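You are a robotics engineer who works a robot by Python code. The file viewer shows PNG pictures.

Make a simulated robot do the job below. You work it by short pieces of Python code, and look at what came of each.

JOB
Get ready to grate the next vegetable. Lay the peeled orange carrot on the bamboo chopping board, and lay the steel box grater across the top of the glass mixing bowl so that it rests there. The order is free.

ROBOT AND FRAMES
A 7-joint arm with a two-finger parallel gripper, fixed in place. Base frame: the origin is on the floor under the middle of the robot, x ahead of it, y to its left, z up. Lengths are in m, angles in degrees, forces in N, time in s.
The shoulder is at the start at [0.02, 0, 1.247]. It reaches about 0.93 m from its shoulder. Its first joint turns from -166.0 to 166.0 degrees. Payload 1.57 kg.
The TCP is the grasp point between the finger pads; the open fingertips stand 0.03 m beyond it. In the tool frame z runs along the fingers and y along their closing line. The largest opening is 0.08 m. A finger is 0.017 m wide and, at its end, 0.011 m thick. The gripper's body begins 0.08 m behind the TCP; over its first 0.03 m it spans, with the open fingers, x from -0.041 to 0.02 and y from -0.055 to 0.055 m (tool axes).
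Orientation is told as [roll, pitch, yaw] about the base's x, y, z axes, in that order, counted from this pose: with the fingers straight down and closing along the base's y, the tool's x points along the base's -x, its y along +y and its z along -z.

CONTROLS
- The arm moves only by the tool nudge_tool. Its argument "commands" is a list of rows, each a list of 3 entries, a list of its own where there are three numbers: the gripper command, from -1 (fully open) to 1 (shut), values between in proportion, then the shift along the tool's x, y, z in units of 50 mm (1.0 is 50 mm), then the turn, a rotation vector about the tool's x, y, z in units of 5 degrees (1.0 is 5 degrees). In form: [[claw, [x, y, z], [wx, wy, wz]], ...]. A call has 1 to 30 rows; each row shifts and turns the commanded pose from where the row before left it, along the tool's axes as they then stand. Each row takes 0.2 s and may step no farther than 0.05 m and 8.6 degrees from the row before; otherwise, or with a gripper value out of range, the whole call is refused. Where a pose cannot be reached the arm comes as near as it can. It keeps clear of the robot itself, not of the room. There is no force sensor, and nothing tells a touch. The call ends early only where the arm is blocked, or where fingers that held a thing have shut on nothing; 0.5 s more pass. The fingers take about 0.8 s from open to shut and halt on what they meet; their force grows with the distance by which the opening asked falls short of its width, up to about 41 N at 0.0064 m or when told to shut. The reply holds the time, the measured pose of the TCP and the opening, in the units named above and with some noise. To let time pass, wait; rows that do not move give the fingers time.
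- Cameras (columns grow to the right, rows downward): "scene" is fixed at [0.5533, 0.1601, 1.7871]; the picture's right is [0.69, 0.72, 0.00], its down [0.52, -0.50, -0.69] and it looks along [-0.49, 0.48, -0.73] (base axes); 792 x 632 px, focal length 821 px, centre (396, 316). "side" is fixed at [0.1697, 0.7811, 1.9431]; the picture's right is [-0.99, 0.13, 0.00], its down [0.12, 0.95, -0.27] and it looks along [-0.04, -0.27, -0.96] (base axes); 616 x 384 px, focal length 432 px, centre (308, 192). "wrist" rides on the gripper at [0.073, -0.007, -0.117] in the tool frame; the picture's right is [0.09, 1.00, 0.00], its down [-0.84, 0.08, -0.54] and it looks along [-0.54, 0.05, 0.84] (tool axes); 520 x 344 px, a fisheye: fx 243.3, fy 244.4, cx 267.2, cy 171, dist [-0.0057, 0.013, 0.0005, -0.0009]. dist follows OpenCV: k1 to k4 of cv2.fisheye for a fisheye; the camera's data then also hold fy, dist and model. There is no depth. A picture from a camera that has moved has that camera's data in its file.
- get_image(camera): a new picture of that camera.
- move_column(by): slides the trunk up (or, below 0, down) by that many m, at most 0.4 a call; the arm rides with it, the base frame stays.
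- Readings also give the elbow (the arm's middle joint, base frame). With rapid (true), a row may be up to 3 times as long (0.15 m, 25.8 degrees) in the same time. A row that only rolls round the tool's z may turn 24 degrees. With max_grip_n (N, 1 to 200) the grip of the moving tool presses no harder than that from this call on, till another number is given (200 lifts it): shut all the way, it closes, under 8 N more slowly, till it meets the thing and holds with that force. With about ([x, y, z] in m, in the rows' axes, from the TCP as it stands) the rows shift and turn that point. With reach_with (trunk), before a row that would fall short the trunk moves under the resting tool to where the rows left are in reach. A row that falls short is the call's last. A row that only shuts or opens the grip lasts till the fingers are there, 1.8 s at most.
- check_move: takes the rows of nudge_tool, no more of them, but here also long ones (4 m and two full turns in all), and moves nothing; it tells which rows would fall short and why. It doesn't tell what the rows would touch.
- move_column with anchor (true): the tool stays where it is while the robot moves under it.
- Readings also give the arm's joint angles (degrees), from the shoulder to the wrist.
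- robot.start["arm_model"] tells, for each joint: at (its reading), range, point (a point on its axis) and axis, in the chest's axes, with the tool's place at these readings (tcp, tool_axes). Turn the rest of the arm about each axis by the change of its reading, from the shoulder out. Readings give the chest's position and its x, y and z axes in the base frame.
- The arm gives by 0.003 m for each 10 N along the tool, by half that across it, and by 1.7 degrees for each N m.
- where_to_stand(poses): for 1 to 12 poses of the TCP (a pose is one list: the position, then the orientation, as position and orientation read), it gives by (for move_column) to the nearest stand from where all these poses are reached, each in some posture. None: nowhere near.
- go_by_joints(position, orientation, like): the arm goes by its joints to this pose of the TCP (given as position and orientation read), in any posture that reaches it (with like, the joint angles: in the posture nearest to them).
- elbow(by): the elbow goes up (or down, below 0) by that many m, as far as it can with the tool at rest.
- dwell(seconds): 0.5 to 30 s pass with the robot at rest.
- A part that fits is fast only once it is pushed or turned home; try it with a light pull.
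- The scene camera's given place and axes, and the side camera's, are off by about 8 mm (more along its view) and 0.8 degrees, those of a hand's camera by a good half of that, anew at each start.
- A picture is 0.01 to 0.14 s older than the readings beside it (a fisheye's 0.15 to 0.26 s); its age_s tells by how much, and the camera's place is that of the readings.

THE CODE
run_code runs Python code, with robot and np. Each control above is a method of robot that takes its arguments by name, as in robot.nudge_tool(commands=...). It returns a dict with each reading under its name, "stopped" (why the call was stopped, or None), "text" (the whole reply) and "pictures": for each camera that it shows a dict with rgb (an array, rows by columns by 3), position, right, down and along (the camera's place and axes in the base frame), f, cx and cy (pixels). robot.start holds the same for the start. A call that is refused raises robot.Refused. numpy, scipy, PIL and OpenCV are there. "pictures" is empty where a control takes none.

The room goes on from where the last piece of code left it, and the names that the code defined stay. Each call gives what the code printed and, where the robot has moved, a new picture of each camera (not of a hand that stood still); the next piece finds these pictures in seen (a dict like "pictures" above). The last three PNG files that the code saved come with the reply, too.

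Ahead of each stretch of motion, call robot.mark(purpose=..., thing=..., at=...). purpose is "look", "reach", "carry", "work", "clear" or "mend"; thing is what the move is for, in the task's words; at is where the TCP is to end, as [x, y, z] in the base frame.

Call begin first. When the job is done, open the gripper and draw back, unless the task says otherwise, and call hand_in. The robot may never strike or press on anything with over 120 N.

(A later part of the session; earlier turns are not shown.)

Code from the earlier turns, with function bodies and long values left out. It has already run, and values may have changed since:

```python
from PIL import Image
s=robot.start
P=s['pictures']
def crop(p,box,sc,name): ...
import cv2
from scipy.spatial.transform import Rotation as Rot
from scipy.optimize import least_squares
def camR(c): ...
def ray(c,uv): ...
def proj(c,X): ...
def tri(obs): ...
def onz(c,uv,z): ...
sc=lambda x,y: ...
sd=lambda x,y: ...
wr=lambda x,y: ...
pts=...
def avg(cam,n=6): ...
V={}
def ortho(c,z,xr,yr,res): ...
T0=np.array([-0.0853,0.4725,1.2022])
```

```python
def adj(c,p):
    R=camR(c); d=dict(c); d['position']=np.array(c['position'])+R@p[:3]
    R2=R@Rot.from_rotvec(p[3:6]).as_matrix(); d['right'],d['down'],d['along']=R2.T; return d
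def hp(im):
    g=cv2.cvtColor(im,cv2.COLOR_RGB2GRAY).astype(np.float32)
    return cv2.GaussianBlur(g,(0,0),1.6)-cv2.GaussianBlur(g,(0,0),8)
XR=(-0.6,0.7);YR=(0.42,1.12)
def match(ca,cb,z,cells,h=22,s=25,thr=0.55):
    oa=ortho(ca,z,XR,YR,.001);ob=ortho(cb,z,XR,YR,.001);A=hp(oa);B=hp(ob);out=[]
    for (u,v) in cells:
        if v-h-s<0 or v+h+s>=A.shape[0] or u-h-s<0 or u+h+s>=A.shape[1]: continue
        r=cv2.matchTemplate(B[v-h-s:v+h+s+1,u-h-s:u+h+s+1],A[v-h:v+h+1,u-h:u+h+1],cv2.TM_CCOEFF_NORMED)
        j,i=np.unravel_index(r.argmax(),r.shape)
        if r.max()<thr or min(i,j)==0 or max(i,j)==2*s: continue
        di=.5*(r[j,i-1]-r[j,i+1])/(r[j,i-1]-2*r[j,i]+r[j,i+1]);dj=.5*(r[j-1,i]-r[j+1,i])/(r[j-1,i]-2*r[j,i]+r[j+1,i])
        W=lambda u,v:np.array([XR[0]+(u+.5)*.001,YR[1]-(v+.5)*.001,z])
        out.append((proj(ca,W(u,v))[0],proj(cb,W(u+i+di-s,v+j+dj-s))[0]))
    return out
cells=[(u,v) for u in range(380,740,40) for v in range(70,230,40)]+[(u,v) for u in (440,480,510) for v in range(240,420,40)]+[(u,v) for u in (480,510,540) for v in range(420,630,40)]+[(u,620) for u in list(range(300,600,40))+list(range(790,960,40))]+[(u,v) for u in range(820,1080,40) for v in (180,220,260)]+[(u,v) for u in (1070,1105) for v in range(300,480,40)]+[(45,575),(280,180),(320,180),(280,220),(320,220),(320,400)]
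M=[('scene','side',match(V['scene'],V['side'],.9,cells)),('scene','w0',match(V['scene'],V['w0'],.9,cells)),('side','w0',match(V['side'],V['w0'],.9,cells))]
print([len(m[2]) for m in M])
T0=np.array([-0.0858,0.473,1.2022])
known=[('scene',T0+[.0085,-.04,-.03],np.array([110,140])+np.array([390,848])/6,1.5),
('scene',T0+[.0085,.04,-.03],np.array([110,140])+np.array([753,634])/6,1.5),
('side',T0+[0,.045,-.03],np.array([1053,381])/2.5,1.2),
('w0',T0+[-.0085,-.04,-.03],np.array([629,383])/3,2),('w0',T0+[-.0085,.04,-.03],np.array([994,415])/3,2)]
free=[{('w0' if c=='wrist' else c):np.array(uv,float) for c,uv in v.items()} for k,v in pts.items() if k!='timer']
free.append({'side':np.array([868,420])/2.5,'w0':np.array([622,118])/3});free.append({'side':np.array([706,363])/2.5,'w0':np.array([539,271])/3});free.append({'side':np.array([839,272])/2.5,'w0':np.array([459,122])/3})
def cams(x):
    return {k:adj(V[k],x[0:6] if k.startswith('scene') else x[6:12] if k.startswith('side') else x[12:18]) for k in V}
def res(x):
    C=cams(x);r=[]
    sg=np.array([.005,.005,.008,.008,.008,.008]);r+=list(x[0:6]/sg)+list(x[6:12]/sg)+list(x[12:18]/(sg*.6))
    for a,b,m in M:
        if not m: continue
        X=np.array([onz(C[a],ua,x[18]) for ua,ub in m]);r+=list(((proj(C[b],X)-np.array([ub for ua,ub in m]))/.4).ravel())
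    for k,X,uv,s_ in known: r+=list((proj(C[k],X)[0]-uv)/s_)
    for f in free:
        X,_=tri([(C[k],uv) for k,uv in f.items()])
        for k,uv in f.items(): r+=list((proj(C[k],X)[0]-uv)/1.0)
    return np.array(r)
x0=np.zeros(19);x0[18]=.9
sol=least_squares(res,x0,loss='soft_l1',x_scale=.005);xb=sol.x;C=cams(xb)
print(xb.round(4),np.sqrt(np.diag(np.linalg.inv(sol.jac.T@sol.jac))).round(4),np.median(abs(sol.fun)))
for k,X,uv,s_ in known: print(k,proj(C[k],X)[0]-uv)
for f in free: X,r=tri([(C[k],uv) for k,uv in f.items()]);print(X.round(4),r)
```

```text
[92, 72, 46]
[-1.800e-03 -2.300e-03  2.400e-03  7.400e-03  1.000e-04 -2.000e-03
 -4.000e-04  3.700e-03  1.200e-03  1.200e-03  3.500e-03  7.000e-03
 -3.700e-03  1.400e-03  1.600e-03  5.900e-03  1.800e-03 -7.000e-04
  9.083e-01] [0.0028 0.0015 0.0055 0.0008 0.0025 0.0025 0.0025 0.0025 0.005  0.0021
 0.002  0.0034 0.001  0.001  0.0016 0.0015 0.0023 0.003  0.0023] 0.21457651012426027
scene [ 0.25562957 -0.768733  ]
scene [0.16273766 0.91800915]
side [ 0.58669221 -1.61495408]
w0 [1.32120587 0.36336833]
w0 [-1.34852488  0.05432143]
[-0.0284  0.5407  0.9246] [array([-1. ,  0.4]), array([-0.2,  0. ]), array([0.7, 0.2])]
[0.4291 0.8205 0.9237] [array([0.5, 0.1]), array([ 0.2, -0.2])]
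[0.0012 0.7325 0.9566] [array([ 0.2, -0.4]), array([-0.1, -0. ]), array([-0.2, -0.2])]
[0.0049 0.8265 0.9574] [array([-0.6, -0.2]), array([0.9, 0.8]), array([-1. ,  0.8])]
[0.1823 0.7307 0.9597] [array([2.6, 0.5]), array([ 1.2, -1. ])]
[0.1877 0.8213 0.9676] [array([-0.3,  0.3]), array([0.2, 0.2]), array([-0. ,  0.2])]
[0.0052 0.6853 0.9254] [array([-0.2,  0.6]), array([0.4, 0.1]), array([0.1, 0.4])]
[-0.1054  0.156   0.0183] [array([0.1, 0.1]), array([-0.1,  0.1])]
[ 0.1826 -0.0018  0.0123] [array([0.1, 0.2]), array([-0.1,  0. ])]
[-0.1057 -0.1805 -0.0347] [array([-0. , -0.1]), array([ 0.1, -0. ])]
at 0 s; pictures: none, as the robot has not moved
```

```python
# outer silhouette of the rim bead
rim_side=[sd(*p) for p in [(383,420),(395,345),(440,255),(510,200),(625,170),(730,193),(800,243),(855,325),(873,410),(855,505),(800,592),(720,645),(630,661),(530,640),(450,580),(400,505)]]
rim_scene=[sc(*p) for p in [(375,470),(392,390),(450,312),(540,262),(660,241),(760,251),(975,410),(998,500),(980,580),(920,662),(830,712),(700,734),(600,722),(500,678),(420,600),(385,535)]]
def dist_circ(c,uv,cen,R):
    o,d=ray(c,uv);t=np.linspace(0,2*np.pi,1440);Q=cen+R*np.c_[np.cos(t),np.sin(t),0*t]-o
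    dd=np.linalg.norm(np.cross(Q,d),axis=1).min()
    return dd if np.linalg.norm(onz(c,uv,cen[2])-cen)>R else -dd
f=lambda x:[dist_circ(C['side'],u,x[:3],x[3])-.004 for u in rim_side]+[dist_circ(C['scene'],u,x[:3],x[3])-.004 for u in rim_scene]
r=least_squares(f,[.18,.63,1.02,.1],diff_step=1e-3);print(r.x.round(4),(r.fun*1000).round(1))
s8=lambda x,y:np.array([395+x/8,270+y/8]); d11=lambda x,y:np.array([285+x/11,265+y/11])
for n,a,b in [('h-',s8(130,285),d11(1208,232)),('h+',s8(355,135),d11(1252,524)),('G1',s8(188,375),d11(1048,158)),('G2',s8(560,112),d11(1110,635)),('G4',s8(1368,652),d11(182,750))]:
    print(n,tri([(C['scene'],a),(C['side'],b)]))
for n,a,z in [('G1bot',s8(185,515),.925),('G3bot',s8(945,1130),.925),('G3top',s8(958,965),.967),('G4bot',s8(1340,830),.925)]: print(n,onz(C['scene'],a,z).round(4))
for n,a,b,w in [('tip',sc(72,632),sd(914,112),wr(150,222)),('butt',sc(345,808),sd(664,185),None)]:
    print(n,tri([(C['scene'],a),(C['side'],b)]+([(C['w0'],w)] if w is not None else [])))
def grid(c,z,xr,yr,res,step=.02):
    im=np.ascontiguousarray(ortho(c,z,xr,yr,res))
    for x in np.arange(np.ceil(xr[0]/step),xr[1]/step)*step:
        u=int(round((x-xr[0])/res));cv2.putText(im,'%.2f'%x,(u-14,12),0,.38,(255,255,0),1)
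        for y in np.arange(np.ceil(yr[0]/step),yr[1]/step)*step:
            v=int(round((yr[1]-y)/res));cv2.drawMarker(im,(u,v),(0,255,255),0,5,1);cv2.putText(im,'%.2f'%y,(0,v+4),0,.38,(255,255,0),1)
    return im
Image.fromarray(np.vstack([grid(C[k],.925,(-.02,.22),(.45,.57),.0003) for k in C])).save('a.png')
```

```text
[0.175  0.6344 1.0302 0.0998] [ 0.1 -0.3  1.7  1.2  1.   0.3 -0.6 -0.3  0.1 -0.   1.3  1.6  0.7  0.2
 -1.2 -0.2 -0.4 -0.1  0.3 -0.5 -1.1 -0.7 -0.6 -0.1 -0.5 -0.  -0.6 -0.5
  0.  -0.  -0.9 -0.5]
h- (array([-0.03347507,  0.75128542,  0.94201229]), [array([-0.4, -0.1]), array([-0.2,  0.2])])
h+ (array([-0.03198131,  0.80902029,  0.94163168]), [array([0.1, 0. ]), array([ 0., -0.])])
G1 (array([-8.68736887e-04,  7.32901881e-01,  9.56581717e-01]), [array([-0.6, -0.2]), array([-0.3,  0.2])])
G2 (array([0.0034671 , 0.82518256, 0.96134752]), [array([0.4, 0.1]), array([ 0.2, -0.2])])
G4 (array([0.18805018, 0.82146585, 0.96874331]), [array([0.1, 0. ]), array([ 0.1, -0.1])])
G1bot [0.003  0.7303 0.925 ]
G3bot [0.1855 0.7241 0.925 ]
G3top [0.1833 0.7231 0.967 ]
G4bot [0.1904 0.8212 0.925 ]
tip (array([0.01726263, 0.48712271, 0.91928255]), [array([ 0.3, -0.1]), array([-0.5, -0.7]), array([ 0.9, -0.6])])
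butt (array([0.14269529, 0.50888889, 0.92118841]), [array([1.2, 0.4]), array([ 0.5, -0.4])])
at 0 s; pictures: a.png
```

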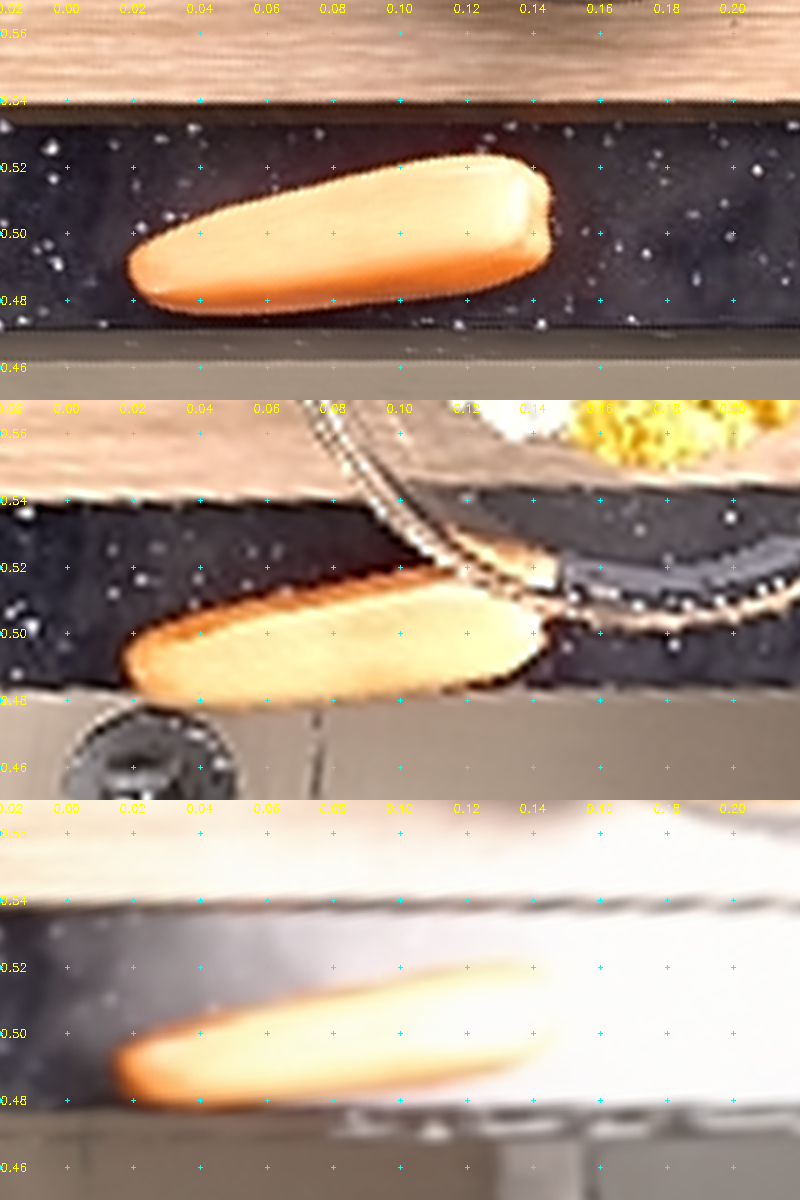

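```python
from scipy.interpolate import PchipInterpolator
from scipy.spatial.transform import Slerp
R0=np.diag([-1.,1,-1])
def RR(o): return Rot.from_euler('xyz',o,degrees=True).as_matrix()@R0
def EU(R): return Rot.from_matrix(R@R0.T).as_euler('xyz',degrees=True)
G=lambda w:float(np.clip(1-2*w/.08,-1,1))
cur={'p':np.array(s['position']),'o':np.array(s['orientation'],float),'g':-1.}
def plan(wps,n,start=None):
    # wps: (position, orientation, grip); one smooth path with eased ends
    st=start or cur
    A=np.array([np.r_[st['p'],st['o'],st['g']]]+[np.r_[p,o,g] for p,o,g in wps],float)
    d=np.maximum(np.linalg.norm(np.diff(A[:,:3],axis=0),axis=1),np.linalg.norm(np.diff(A[:,3:6],axis=0),axis=1)*.05/8.6)+1e-6
    S=np.r_[0,np.cumsum(d)];F=PchipInterpolator(S,A)
    t=(np.arange(n)+.5)/n;v=np.sin(np.minimum(1,np.minimum(t,1-t)/.3)*np.pi/2);u=np.r_[0,np.cumsum(v)]/v.sum()
    Q=F(u*S[-1]);rows=[]
    for a,b in zip(Q[:-1],Q[1:]):
        Ra,Rb=RR(a[3:6]),RR(b[3:6])
        rows.append([float(np.clip(b[6],-1,1)),(Ra.T@(b[:3]-a[:3])/.05).tolist(),(Rot.from_matrix(Ra.T@Rb).as_rotvec(degrees=True)/5).tolist()])
    return rows,Q
def go(wps,n,**kw):
    global last
    rows,Q=plan(wps,n);last=robot.nudge_tool(commands=rows,**kw)
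    cur.update(p=Q[-1,:3],o=Q[-1,3:6],g=Q[-1,6]);print(last['text'],'\nstopped',last['stopped'],'aim',Q[-1].round(4));return last
def grip(g,extra=0,**kw):
    global last
    last=robot.nudge_tool(commands=[[g,[0,0,0],[0,0,0]]]*(1+extra),**kw);cur['g']=g;print(last['text']);return last
# gripper body corners
def onx(c,uv,x):
    o,d=ray(c,uv);return o+d*(x-o[0])/d[0]
g6=lambda x,y:np.array([110+x/6,140+y/6])
print('rail',onx(C['scene'],g6(305,380),T0[0]+.02)-T0,'motor',onx(C['scene'],g6(505,370),T0[0]+.041)-T0,onx(C['scene'],g6(650,300),T0[0]+.041)-T0)
print(robot.where_to_stand(poses=[[.082,.497,.944,5,0,8.3],[.35,.61,.96,5,0,45],[-.033,.77,.96,0,-30,88],[-.033,.795,1.0,0,-30,92],[-.033,.795,1.11,0,-30,92],[.048,.624,1.068,0,-30,88]])['text'])
oc=[5,0,8.3];carrot=np.array([.082,.4985,.925]);zc=RR(oc)[:,2]
pg=carrot-zc*.019;pre=pg-zc*.075;print(pg,pre)
rows,Q=plan([(pre+[-.025,-.006,.055],[4.5,0,7.5],G(.046)),(pre,oc,G(.046))],9)
print(robot.check_move(commands=rows)['text']);print(Q.round(3))
```

```text
rail [ 0.02       -0.0388234   0.08147979] motor [ 0.041      -0.01420632  0.0820993 ] [0.041      0.01421785 0.08121944]
by: None
[0.08223905 0.49686139 0.9439277 ] [0.08318266 0.49039317 1.0186423 ]
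every row is in reach
[[-8.500e-02  4.720e-01  1.202e+00  0.000e+00  0.000e+00  0.000e+00
  -1.000e+00]
 [-7.500e-02  4.730e-01  1.197e+00  3.510e-01  0.000e+00  5.890e-01
  -9.220e-01]
 [-5.000e-02  4.740e-01  1.182e+00  1.229e+00  0.000e+00  2.063e+00
  -7.260e-01]
 [-2.000e-02  4.760e-01  1.161e+00  2.238e+00  0.000e+00  3.753e+00
  -5.070e-01]
 [ 7.000e-03  4.780e-01  1.137e+00  3.101e+00  0.000e+00  5.193e+00
  -3.330e-01]
 [ 3.100e-02  4.810e-01  1.111e+00  3.806e+00  0.000e+00  6.364e+00
  -2.130e-01]
 [ 5.200e-02  4.830e-01  1.083e+00  4.349e+00  0.000e+00  7.256e+00
  -1.540e-01]
 [ 6.900e-02  4.860e-01  1.054e+00  4.736e+00  0.000e+00  7.881e+00
  -1.500e-01]
 [ 8.000e-02  4.890e-01  1.029e+00  4.945e+00  0.000e+00  8.215e+00
  -1.500e-01]
 [ 8.300e-02  4.900e-01  1.019e+00  5.000e+00  0.000e+00  8.300e+00
  -1.500e-01]]
at 0 s; pictures: scene, wrist, side
```

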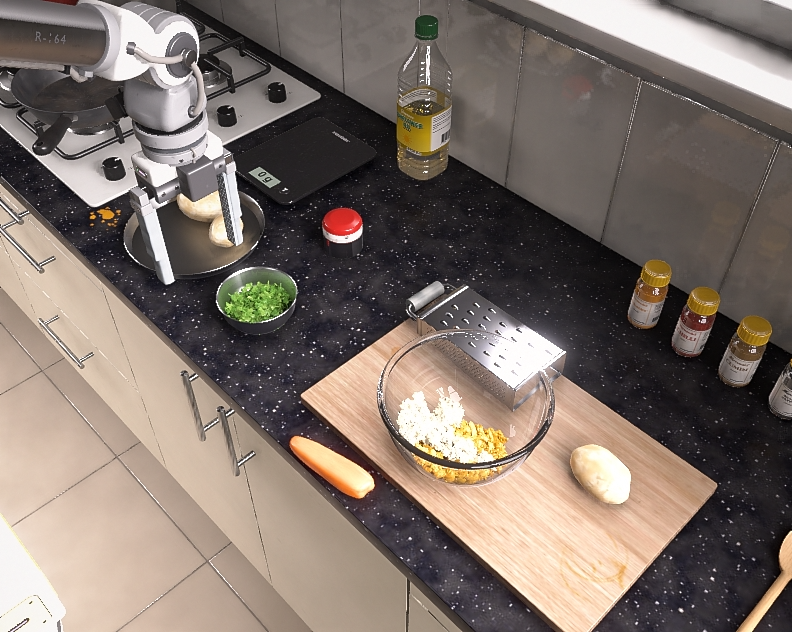

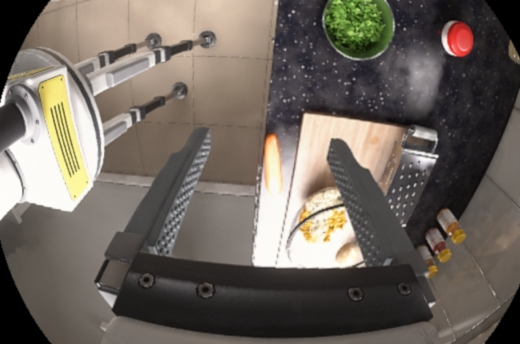

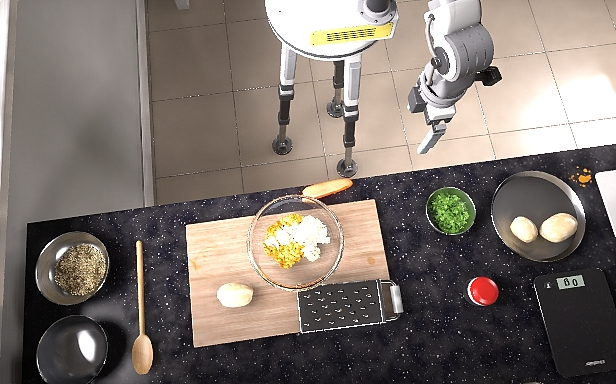

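```python
def wd(p):
    w=np.array(p[:3])-RR(p[3:])[:,2]*.225;return np.linalg.norm(w-[.02,0,1.247]).round(3)
for p in [[.082,.497,.944,5,0,8.3],[.35,.61,.96,5,0,45],[.34,.6,.96,5,0,0],[.34,.6,.96,15,0,-20],[.03,.6,.96,5,0,-50],[.03,.6,.96,0,0,110],[-.033,.77,.96,0,-30,88],[-.033,.795,1.0,0,-30,92],[-.033,.795,1.11,0,-30,92],[.048,.624,1.068,0,-30,88]]:
    print(p,wd(p),robot.where_to_stand(poses=[p])['text'])
Image.fromarray(grid(C['side'],.925,(-.08,.46),(.46,.86),.0004)).save('a.png')
```

```text
[0.082, 0.497, 0.944, 5, 0, 8.3] 0.488 by: 0.0
[0.35, 0.61, 0.96, 5, 0, 45] 0.691 by: None
[0.34, 0.6, 0.96, 5, 0, 0] 0.666 by: 0.0
[0.34, 0.6, 0.96, 15, 0, -20] 0.626 by: 0.0
[0.03, 0.6, 0.96, 5, 0, -50] 0.591 by: 0.0
[0.03, 0.6, 0.96, 0, 0, 110] 0.603 by: 0.0
[-0.033, 0.77, 0.96, 0, -30, 88] 0.666 by: -0.1
[-0.033, 0.795, 1.0, 0, -30, 92] 0.686 by: None
[-0.033, 0.795, 1.11, 0, -30, 92] 0.687 by: None
[0.048, 0.624, 1.068, 0, -30, 88] 0.512 by: 0.0
at 0 s; pictures: scene, wrist, side, a.png
```

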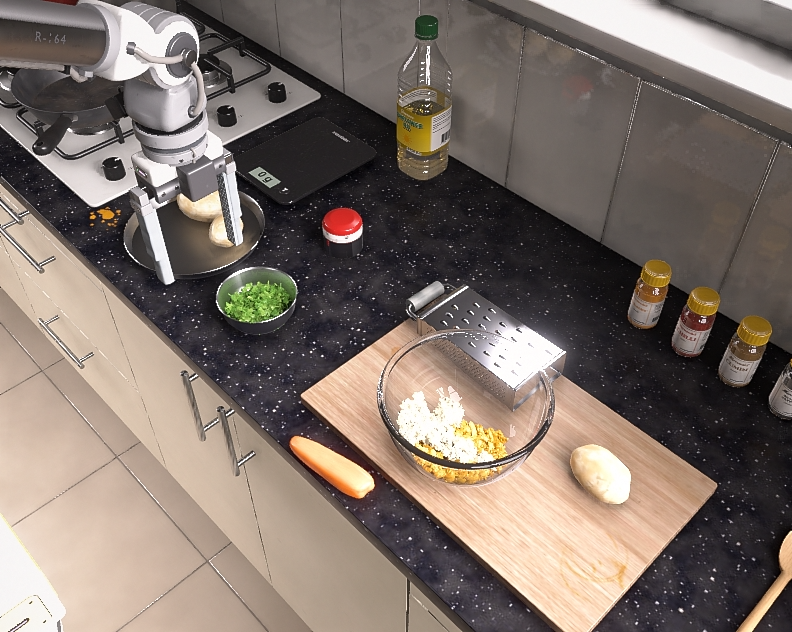

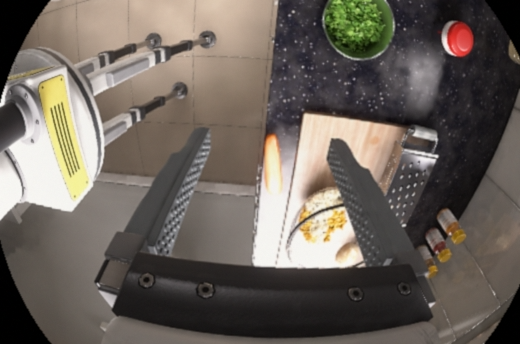

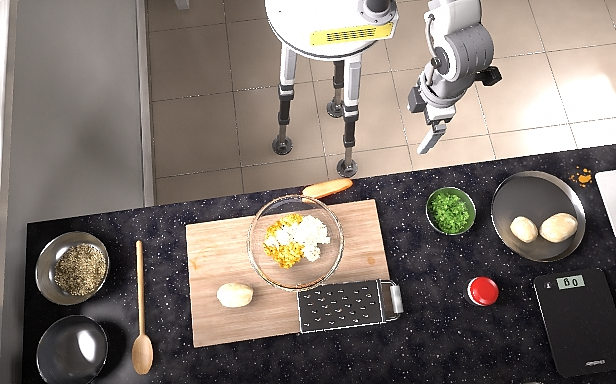

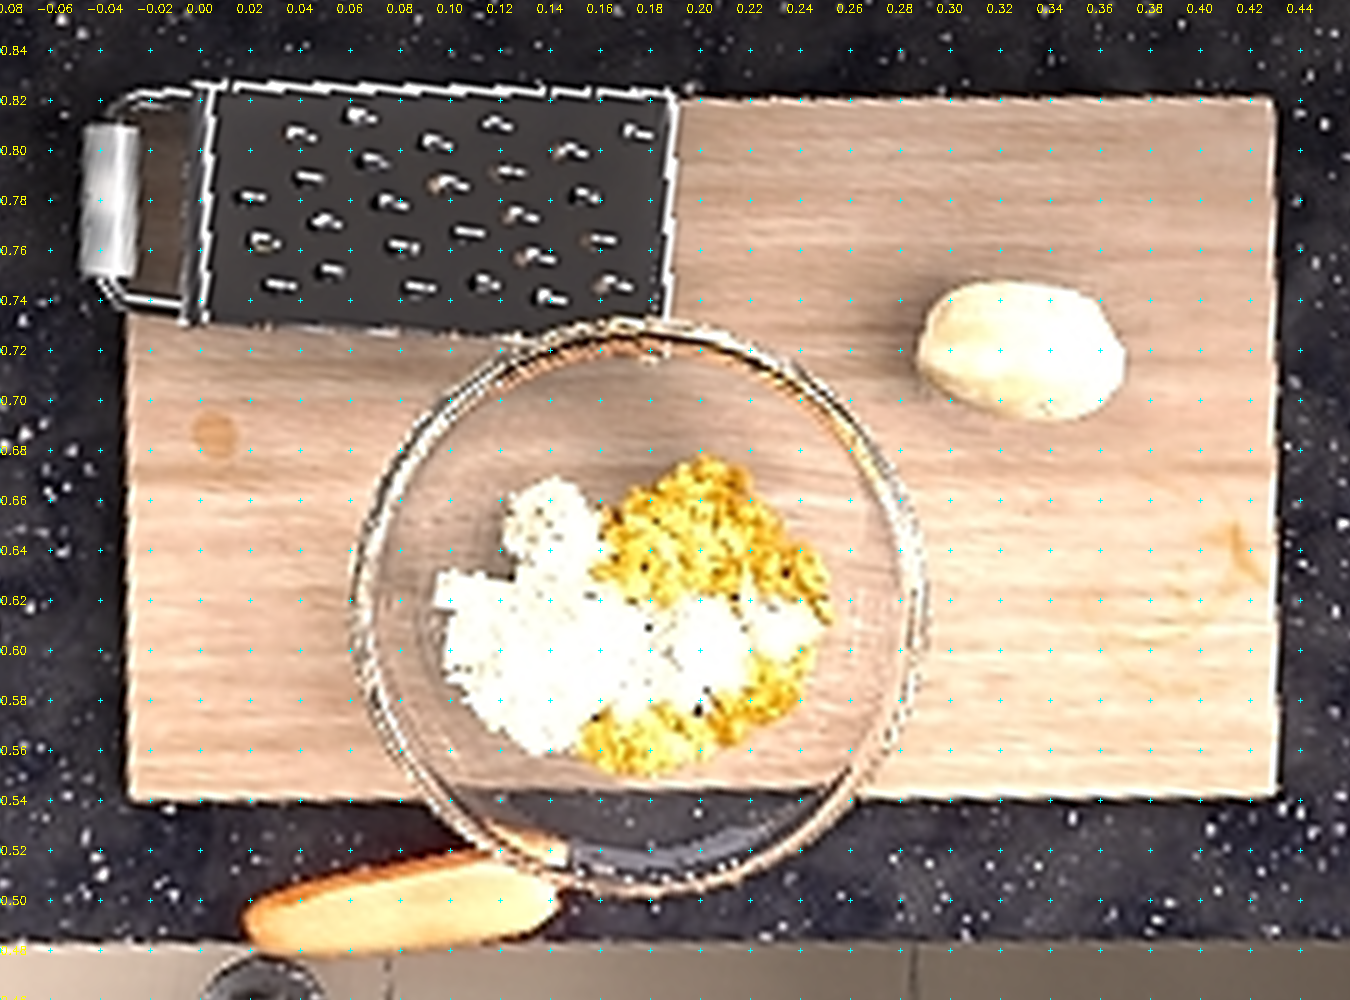

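```python
for p in [[.345,.602,.962,10,0,0],[.345,.602,1.06,10,0,0],[-.033,.767,.955,0,-42,88],[-.033,.795,1.0,0,-42,90],[-.033,.795,1.10,0,-42,90]]:
    print(p,wd(p),robot.where_to_stand(poses=[p])['text'])
oc=[10,0,8.3];carrot=np.array([.085,.499,.925]);zc=RR(oc)[:,2]
pg=carrot-zc*.021;pre=pg-zc*.06
robot.mark(purpose='reach',thing='peeled orange carrot',at=pg.round(4).tolist())
go([(pre+[-.022,-.008,.06],[9,0,7.5],G(.048)),(pre,oc,G(.048))],10)
V['w1']=avg('wrist');V['scene1']=avg('scene');V['side1']=avg('side');L1=last
crop(V['w1'],(0,0,520,344),3,'a.png');crop(V['scene1'],(250,280,450,520),6,'b.png');crop(V['side1'],(280,90,400,220),10,'c.png')
```

```text
[0.345, 0.602, 0.962, 10, 0, 0] 0.653 by: 0.0
[0.345, 0.602, 1.06, 10, 0, 0] 0.651 by: 0.0
[-0.033, 0.767, 0.955, 0, -42, 88] 0.632 by: -0.1
[-0.033, 0.795, 1.0, 0, -42, 90] 0.652 by: 0.0
[-0.033, 0.795, 1.1, 0, -42, 90] 0.647 by: 0.0
t: 0.7
position: [-0.0828, 0.4736, 1.2018]
orientation: [0.0, 0.0, 0.0]
width: 0.0798
joint angles: [-96.9, 23.2, 6.9, 96.7, -3.1, 60.3, 104.8]
elbow: [-0.0029, 0.1713, 1.5647]
out of reach, approached as far as the arm can: row 1 (row 1: the arm would meet the robot's body; short by 0.006 m and 0.0 degrees)
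joints allow a turn about the tool's z of: [20.0, 0.0]
trunk travel left (down, up): [-0.427, 0.053]
chest position: [-0.0005, -0.0004, 1.2467]
chest axes: [[1.0, 0.0, 0.0], [0.0, 1.0, 0.0], [0.0, 0.0, 1.0]] 
stopped None aim [ 0.087   0.4851  1.0048 10.      0.      8.3    -0.2   ]
at 1 s; pictures: scene, wrist, side, a.png, b.png, c.png
```

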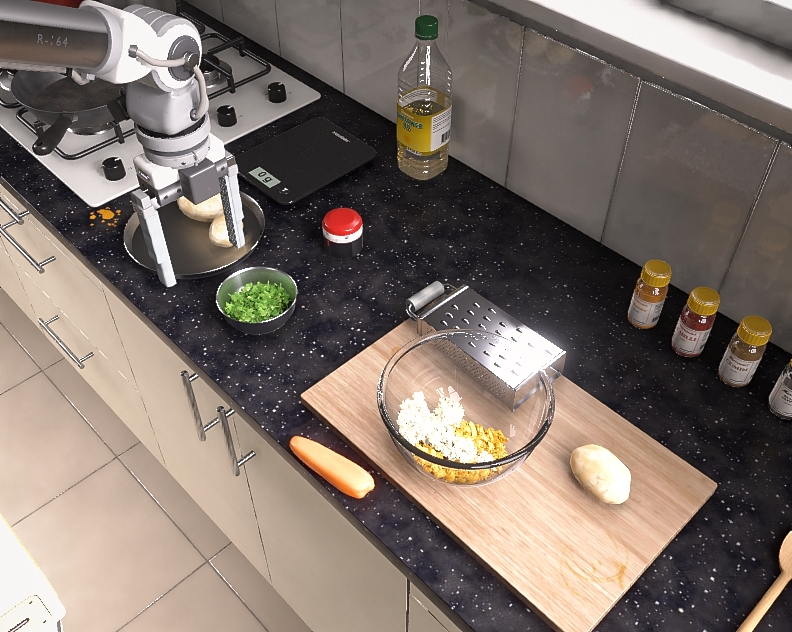

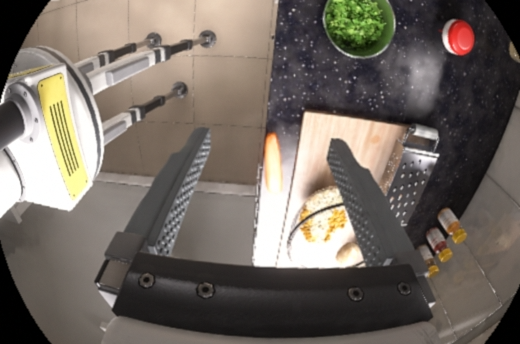

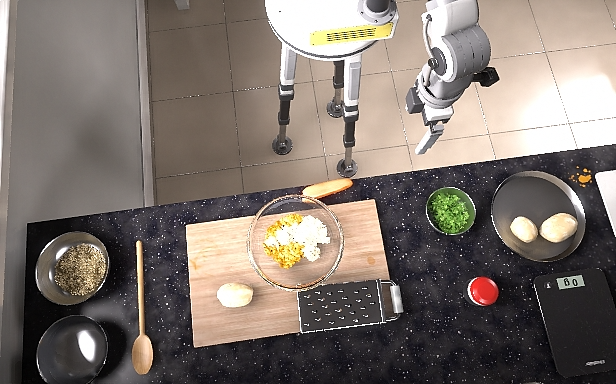

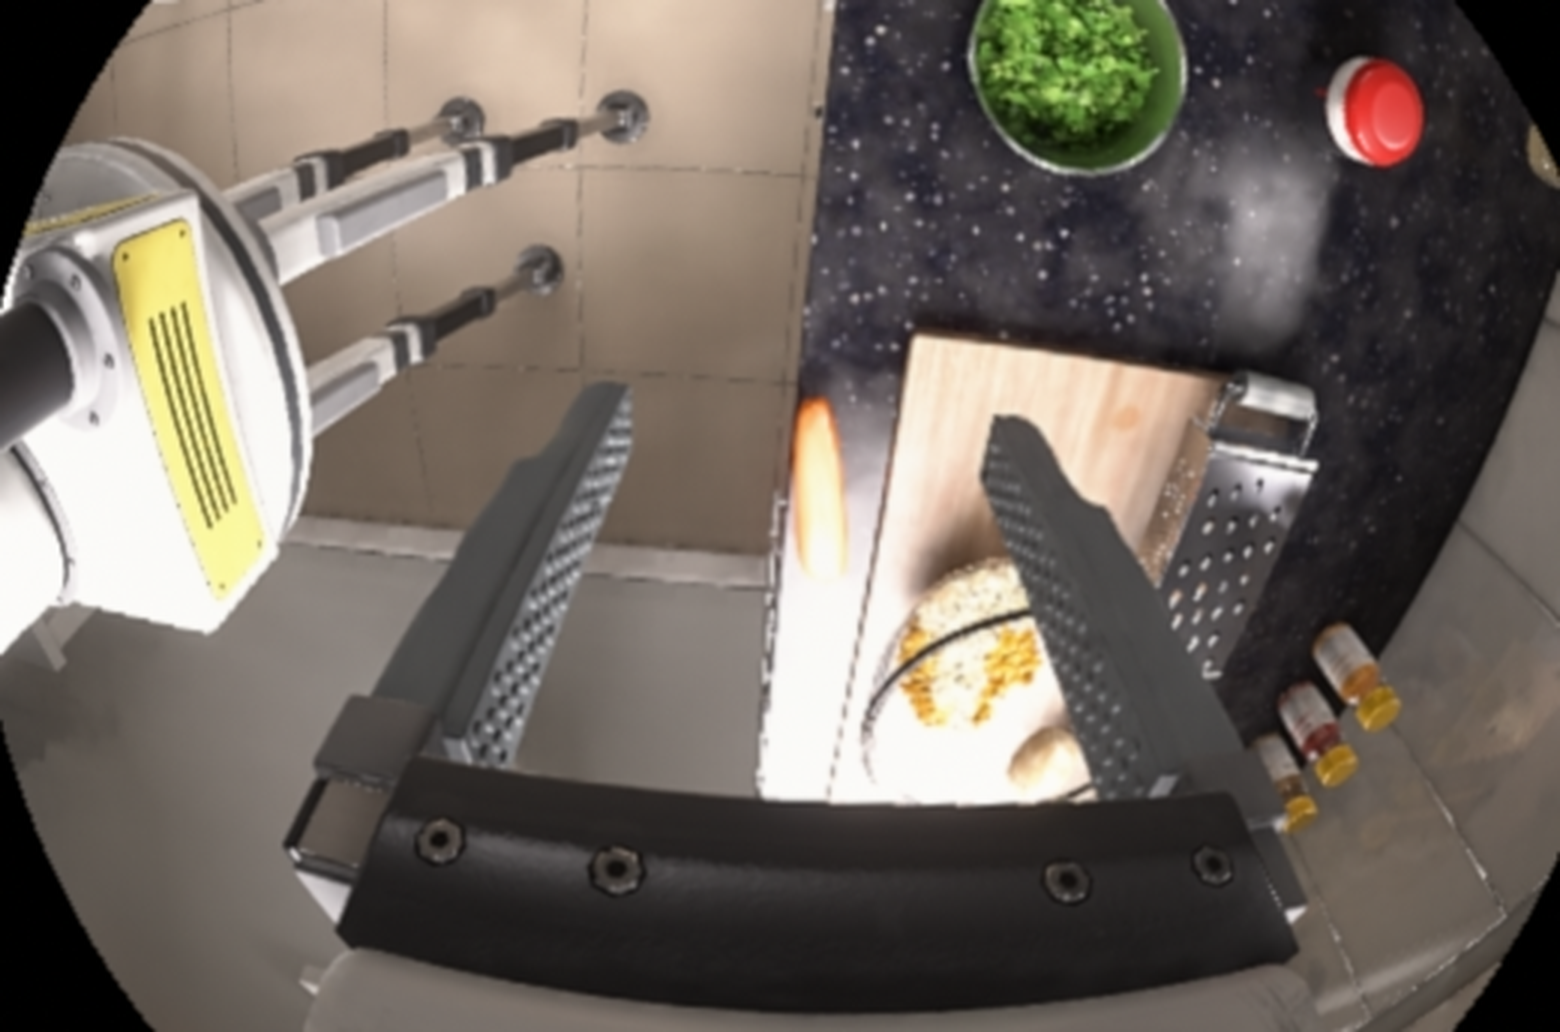

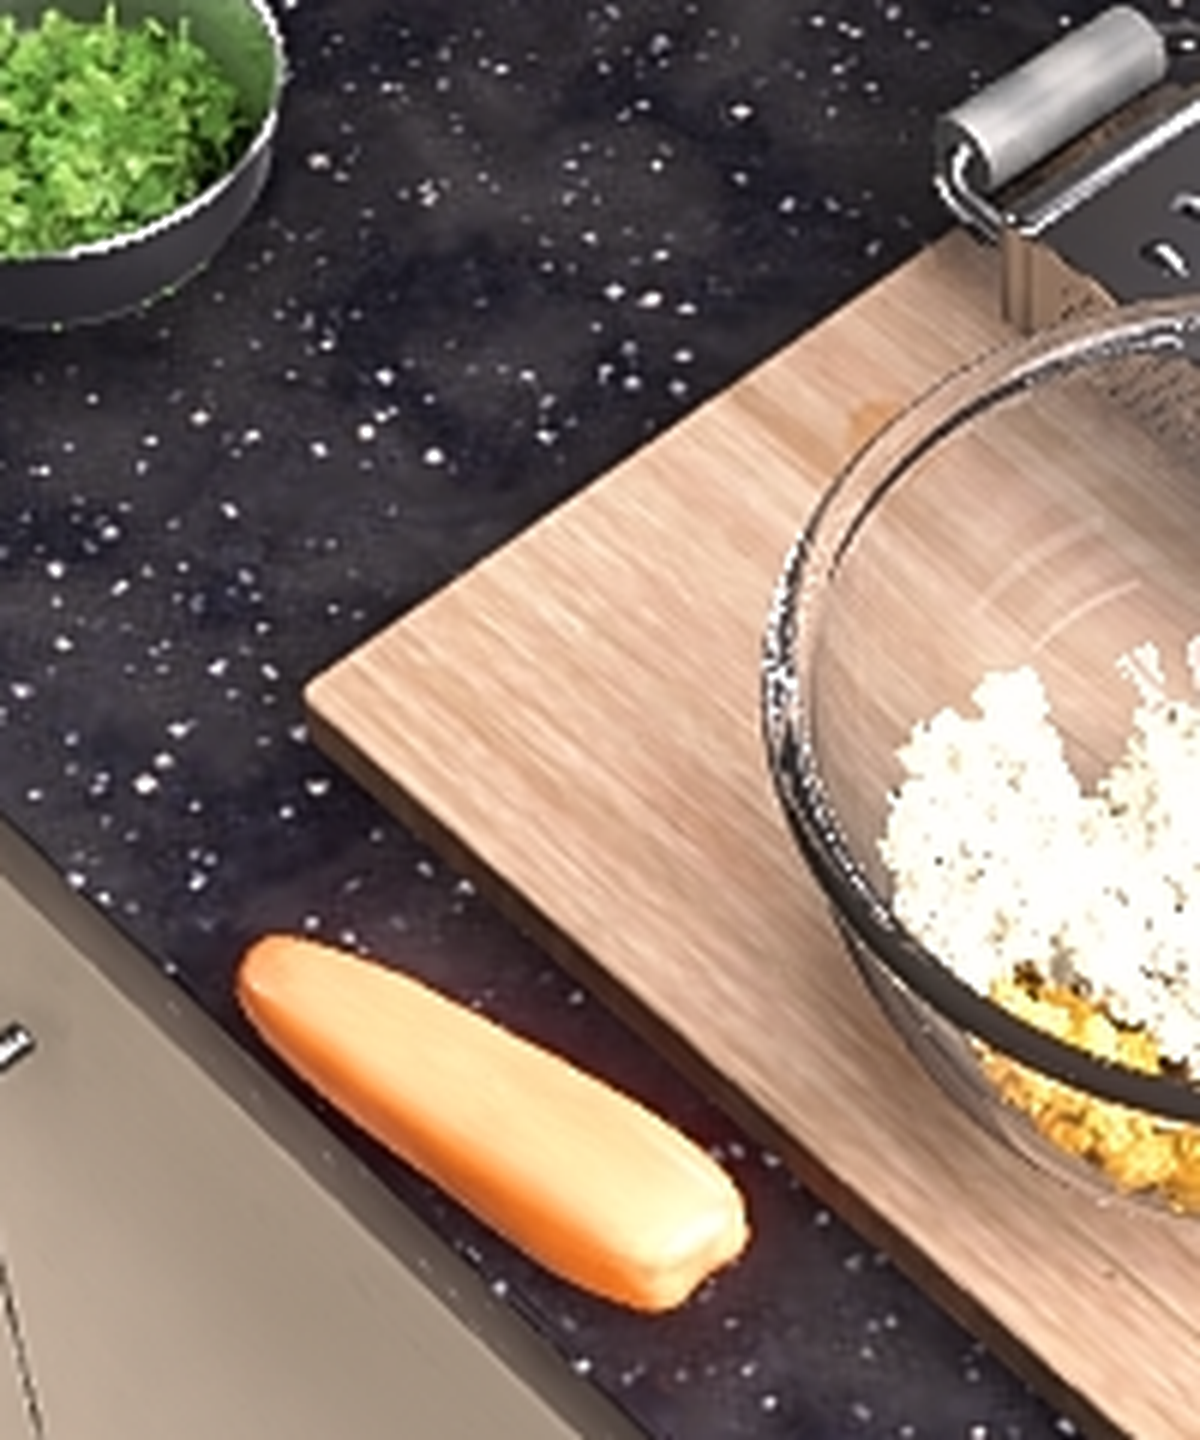

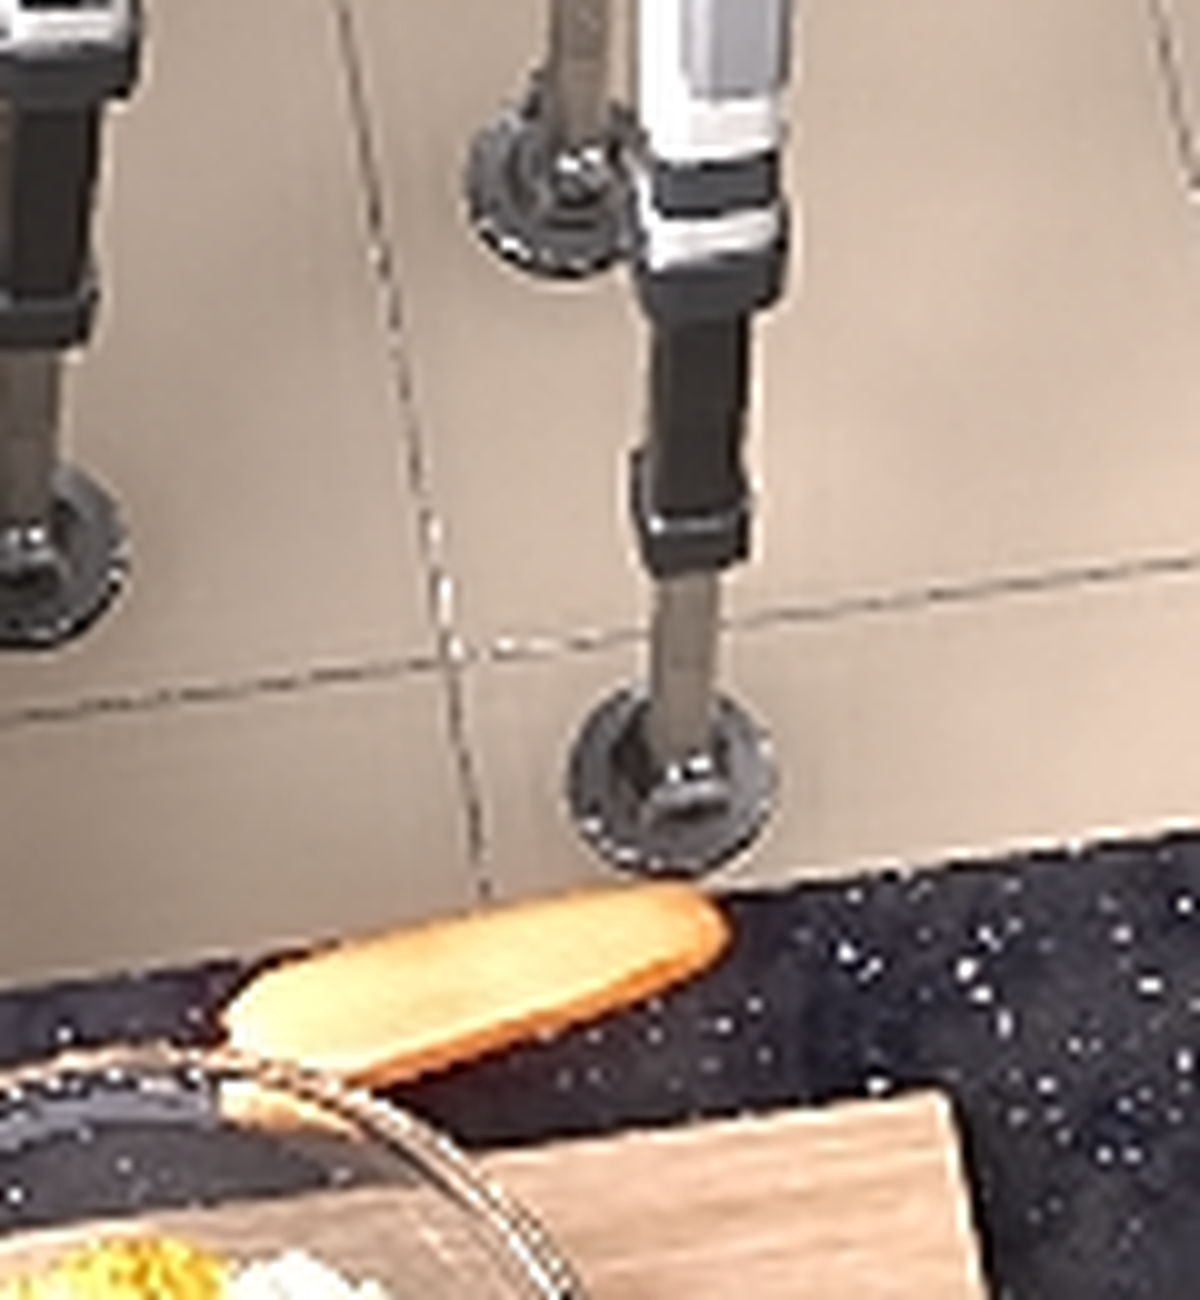

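```python
for k in ('w1','scene1','side1'): V.pop(k)
cur.update(p=np.array(last['position']),o=np.array(last['orientation'],float),g=-1.)
def chk(wps,n): 
    rows,Q=plan(wps,n);return robot.check_move(commands=rows)['text']
print('same:',chk([(pre+[-.022,-.008,.06],[9,0,7.5],G(.048)),(pre,oc,G(.048))],10))
print('roll5:',chk([(pre+[-.022,-.008,.06],[4.5,0,7.5],G(.048)),(pre,[5,0,8.3],G(.048))],10))
for i in range(6):
    for sgn in (1,-1):
        v=np.zeros(6);v[i]=sgn
        print(v,robot.check_move(commands=[[-1,v[:3].tolist(),v[3:].tolist()]])['text'])
```

```text
same: would fall short: row 1, 2, 3, 4 (row 1: the arm would meet the robot's body; short by 0.01 m and 1.0 degrees; another posture of the arm reaches the last pose; with reach_with the robot looks for a place from which the rows are in reach)
roll5: every row is in reach
[1. 0. 0. 0. 0. 0.] every row is in reach
[-1.  0.  0.  0.  0.  0.] would fall short: row 1 (row 1: the arm would meet the robot's body; short by 0.05 m and 0.0 degrees; another posture of the arm reaches the last pose; with reach_with the robot looks for a place from which the rows are in reach)
[0. 1. 0. 0. 0. 0.] every row is in reach
[ 0. -1.  0.  0.  0.  0.] would fall short: row 1 (row 1: the arm would meet the robot's body; short by 0.05 m and 0.0 degrees; another posture of the arm reaches the last pose; with reach_with the robot looks for a place from which the rows are in reach)
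[0. 0. 1. 0. 0. 0.] every row is in reach
[ 0.  0. -1.  0.  0.  0.] would fall short: row 1 (row 1: the arm would meet the robot's body; short by 0.051 m and 0.0 degrees; another posture of the arm reaches the last pose; with reach_with the robot looks for a place from which the rows are in reach)
[0. 0. 0. 1. 0. 0.] every row is in reach
[ 0.  0.  0. -1.  0.  0.] would fall short: row 1 (row 1: the arm would meet the robot's body; short by 0.0 m and 5.0 degrees; another posture of the arm reaches the last pose; with reach_with the robot looks for a place from which the rows are in reach)
[0. 0. 0. 0. 1. 0.] would fall short: row 1 (row 1: the arm would meet the robot's body; short by 0.0 m and 5.0 degrees; another posture of the arm reaches the last pose; with reach_with the robot looks for a place from which the rows are in reach)
[ 0.  0.  0.  0. -1.  0.] every row is in reach
[0. 0. 0. 0. 0. 1.] every row is in reach
[ 0.  0.  0.  0.  0. -1.] every row is in reach
at 1 s; pictures: scene, wrist, side
```

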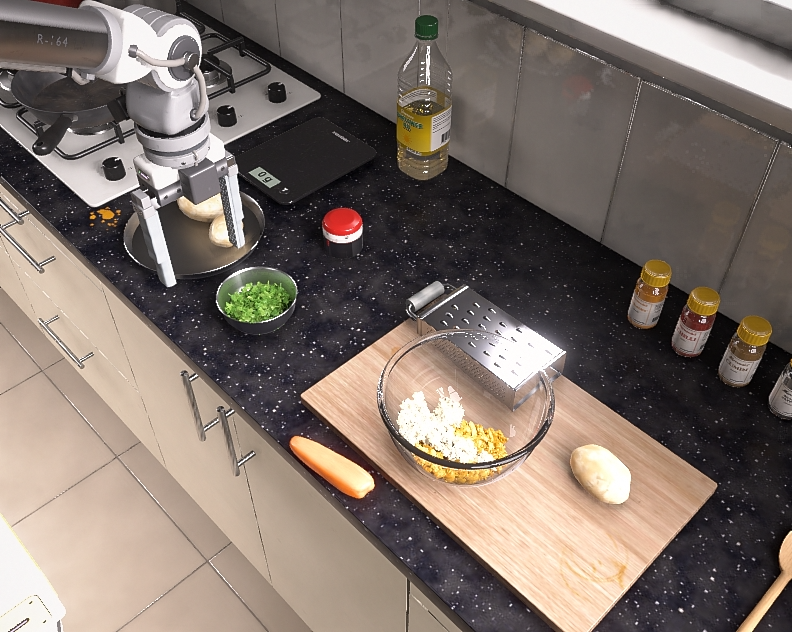

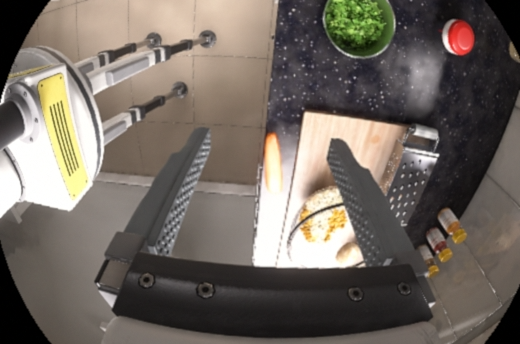

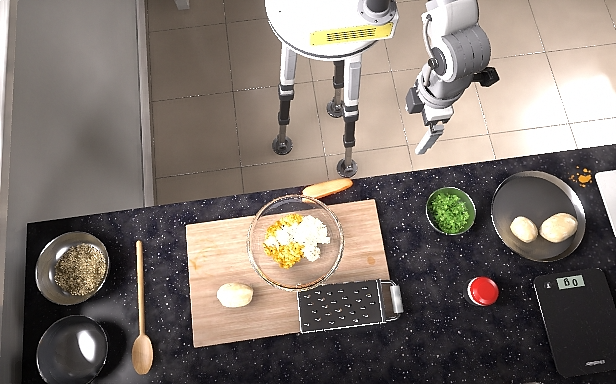

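```python
def go(wps,n,**kw):
    global last
    rows,Q=plan(wps,n);t=robot.check_move(commands=rows)['text']
    if 'every row is in reach' not in t: raise Exception(t)
    last=robot.nudge_tool(commands=rows,**kw)
    print(last['text'],'\nstopped',last['stopped'],'aim',Q[-1].round(4))
    if last['stopped'] or 'out of reach' in last['text']:
        cur.update(p=np.array(last['position']),o=np.array(last['orientation'],float));raise Exception('short')
    cur.update(p=Q[-1,:3],o=Q[-1,3:6],g=Q[-1,6]);return last
def chain(segs):
    st=dict(cur);R=[]
    for w,n in segs:
        rows,Q=plan(w,n,st);R+=rows;st=dict(p=Q[-1,:3],o=Q[-1,3:6],g=Q[-1,6])
    return robot.check_move(commands=R)['text']
w_in=[([0.0,.485,1.13],[2,0,4],-.5),([.065,.485,1.06],[7,0,7.5],G(.048)),(pre,oc,G(.048))]
print(chain([(w_in,10),([(pg,oc,0)],3),([([.09,.478,1.02],oc,1),([.16,.485,1.095],[10,0,6],1),([.29,.56,1.10],[10,0,2],1),([.348,.595,1.05],[10,0,0],1),([.348,.603,.963],[10,0,0],1)],16)]))
```

```text
every row is in reach
at 1 s; pictures: scene, wrist, side
```

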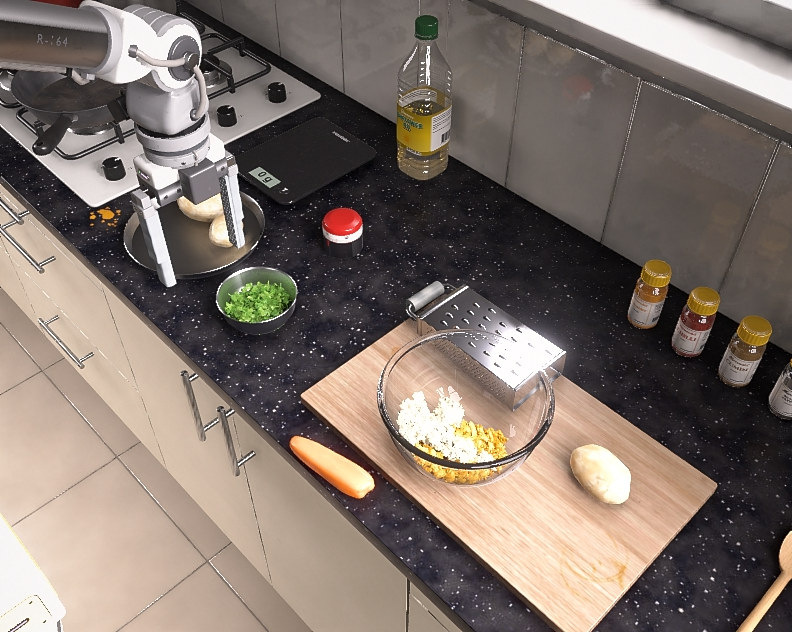

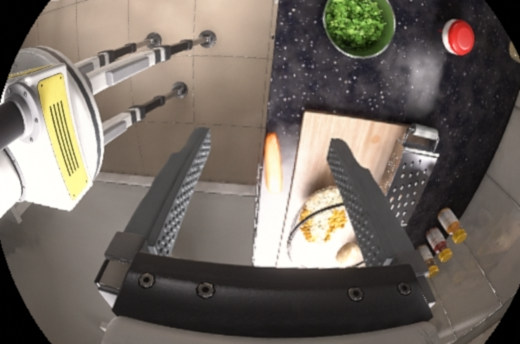

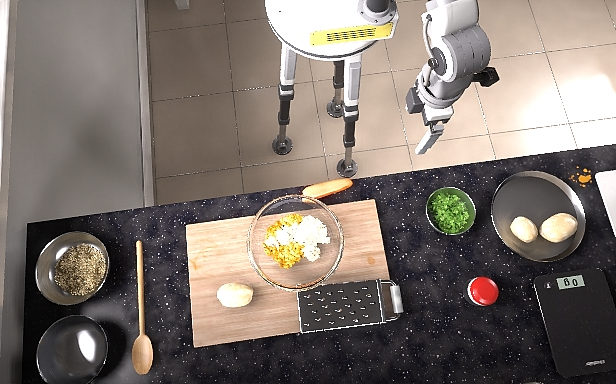

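```python
robot.mark(purpose='reach',thing='peeled orange carrot',at=pg.round(4).tolist())
go(w_in,10)
V['w1']=avg('wrist');V['scene1']=avg('scene');V['side1']=avg('side');L1=last
crop(V['w1'],(0,0,520,344),3,'a.png');crop(V['scene1'],(250,280,450,520),6,'b.png');crop(V['side1'],(280,90,400,220),10,'c.png')
```

```text
t: 3.1
position: [0.0875, 0.4864, 1.0053]
orientation: [10.2, 0.0, 8.3]
width: 0.0482
joint angles: [-75.0, 39.4, 7.2, 111.0, -3.9, 20.2, 75.2]
elbow: [0.0839, 0.245, 1.5042]
joints allow a turn about the tool's z of: [140.0, -300.0]
trunk travel left (down, up): [-0.427, 0.053]
chest position: [-0.0004, -0.0003, 1.2467]
chest axes: [[1.0, 0.0, -0.0001], [0.0, 1.0, -0.0001], [0.0001, 0.0001, 1.0]] 
stopped None aim [ 0.087   0.4851  1.0048 10.      0.      8.3    -0.2   ]
at 3 s; pictures: scene, wrist, side, a.png, b.png, c.png
```

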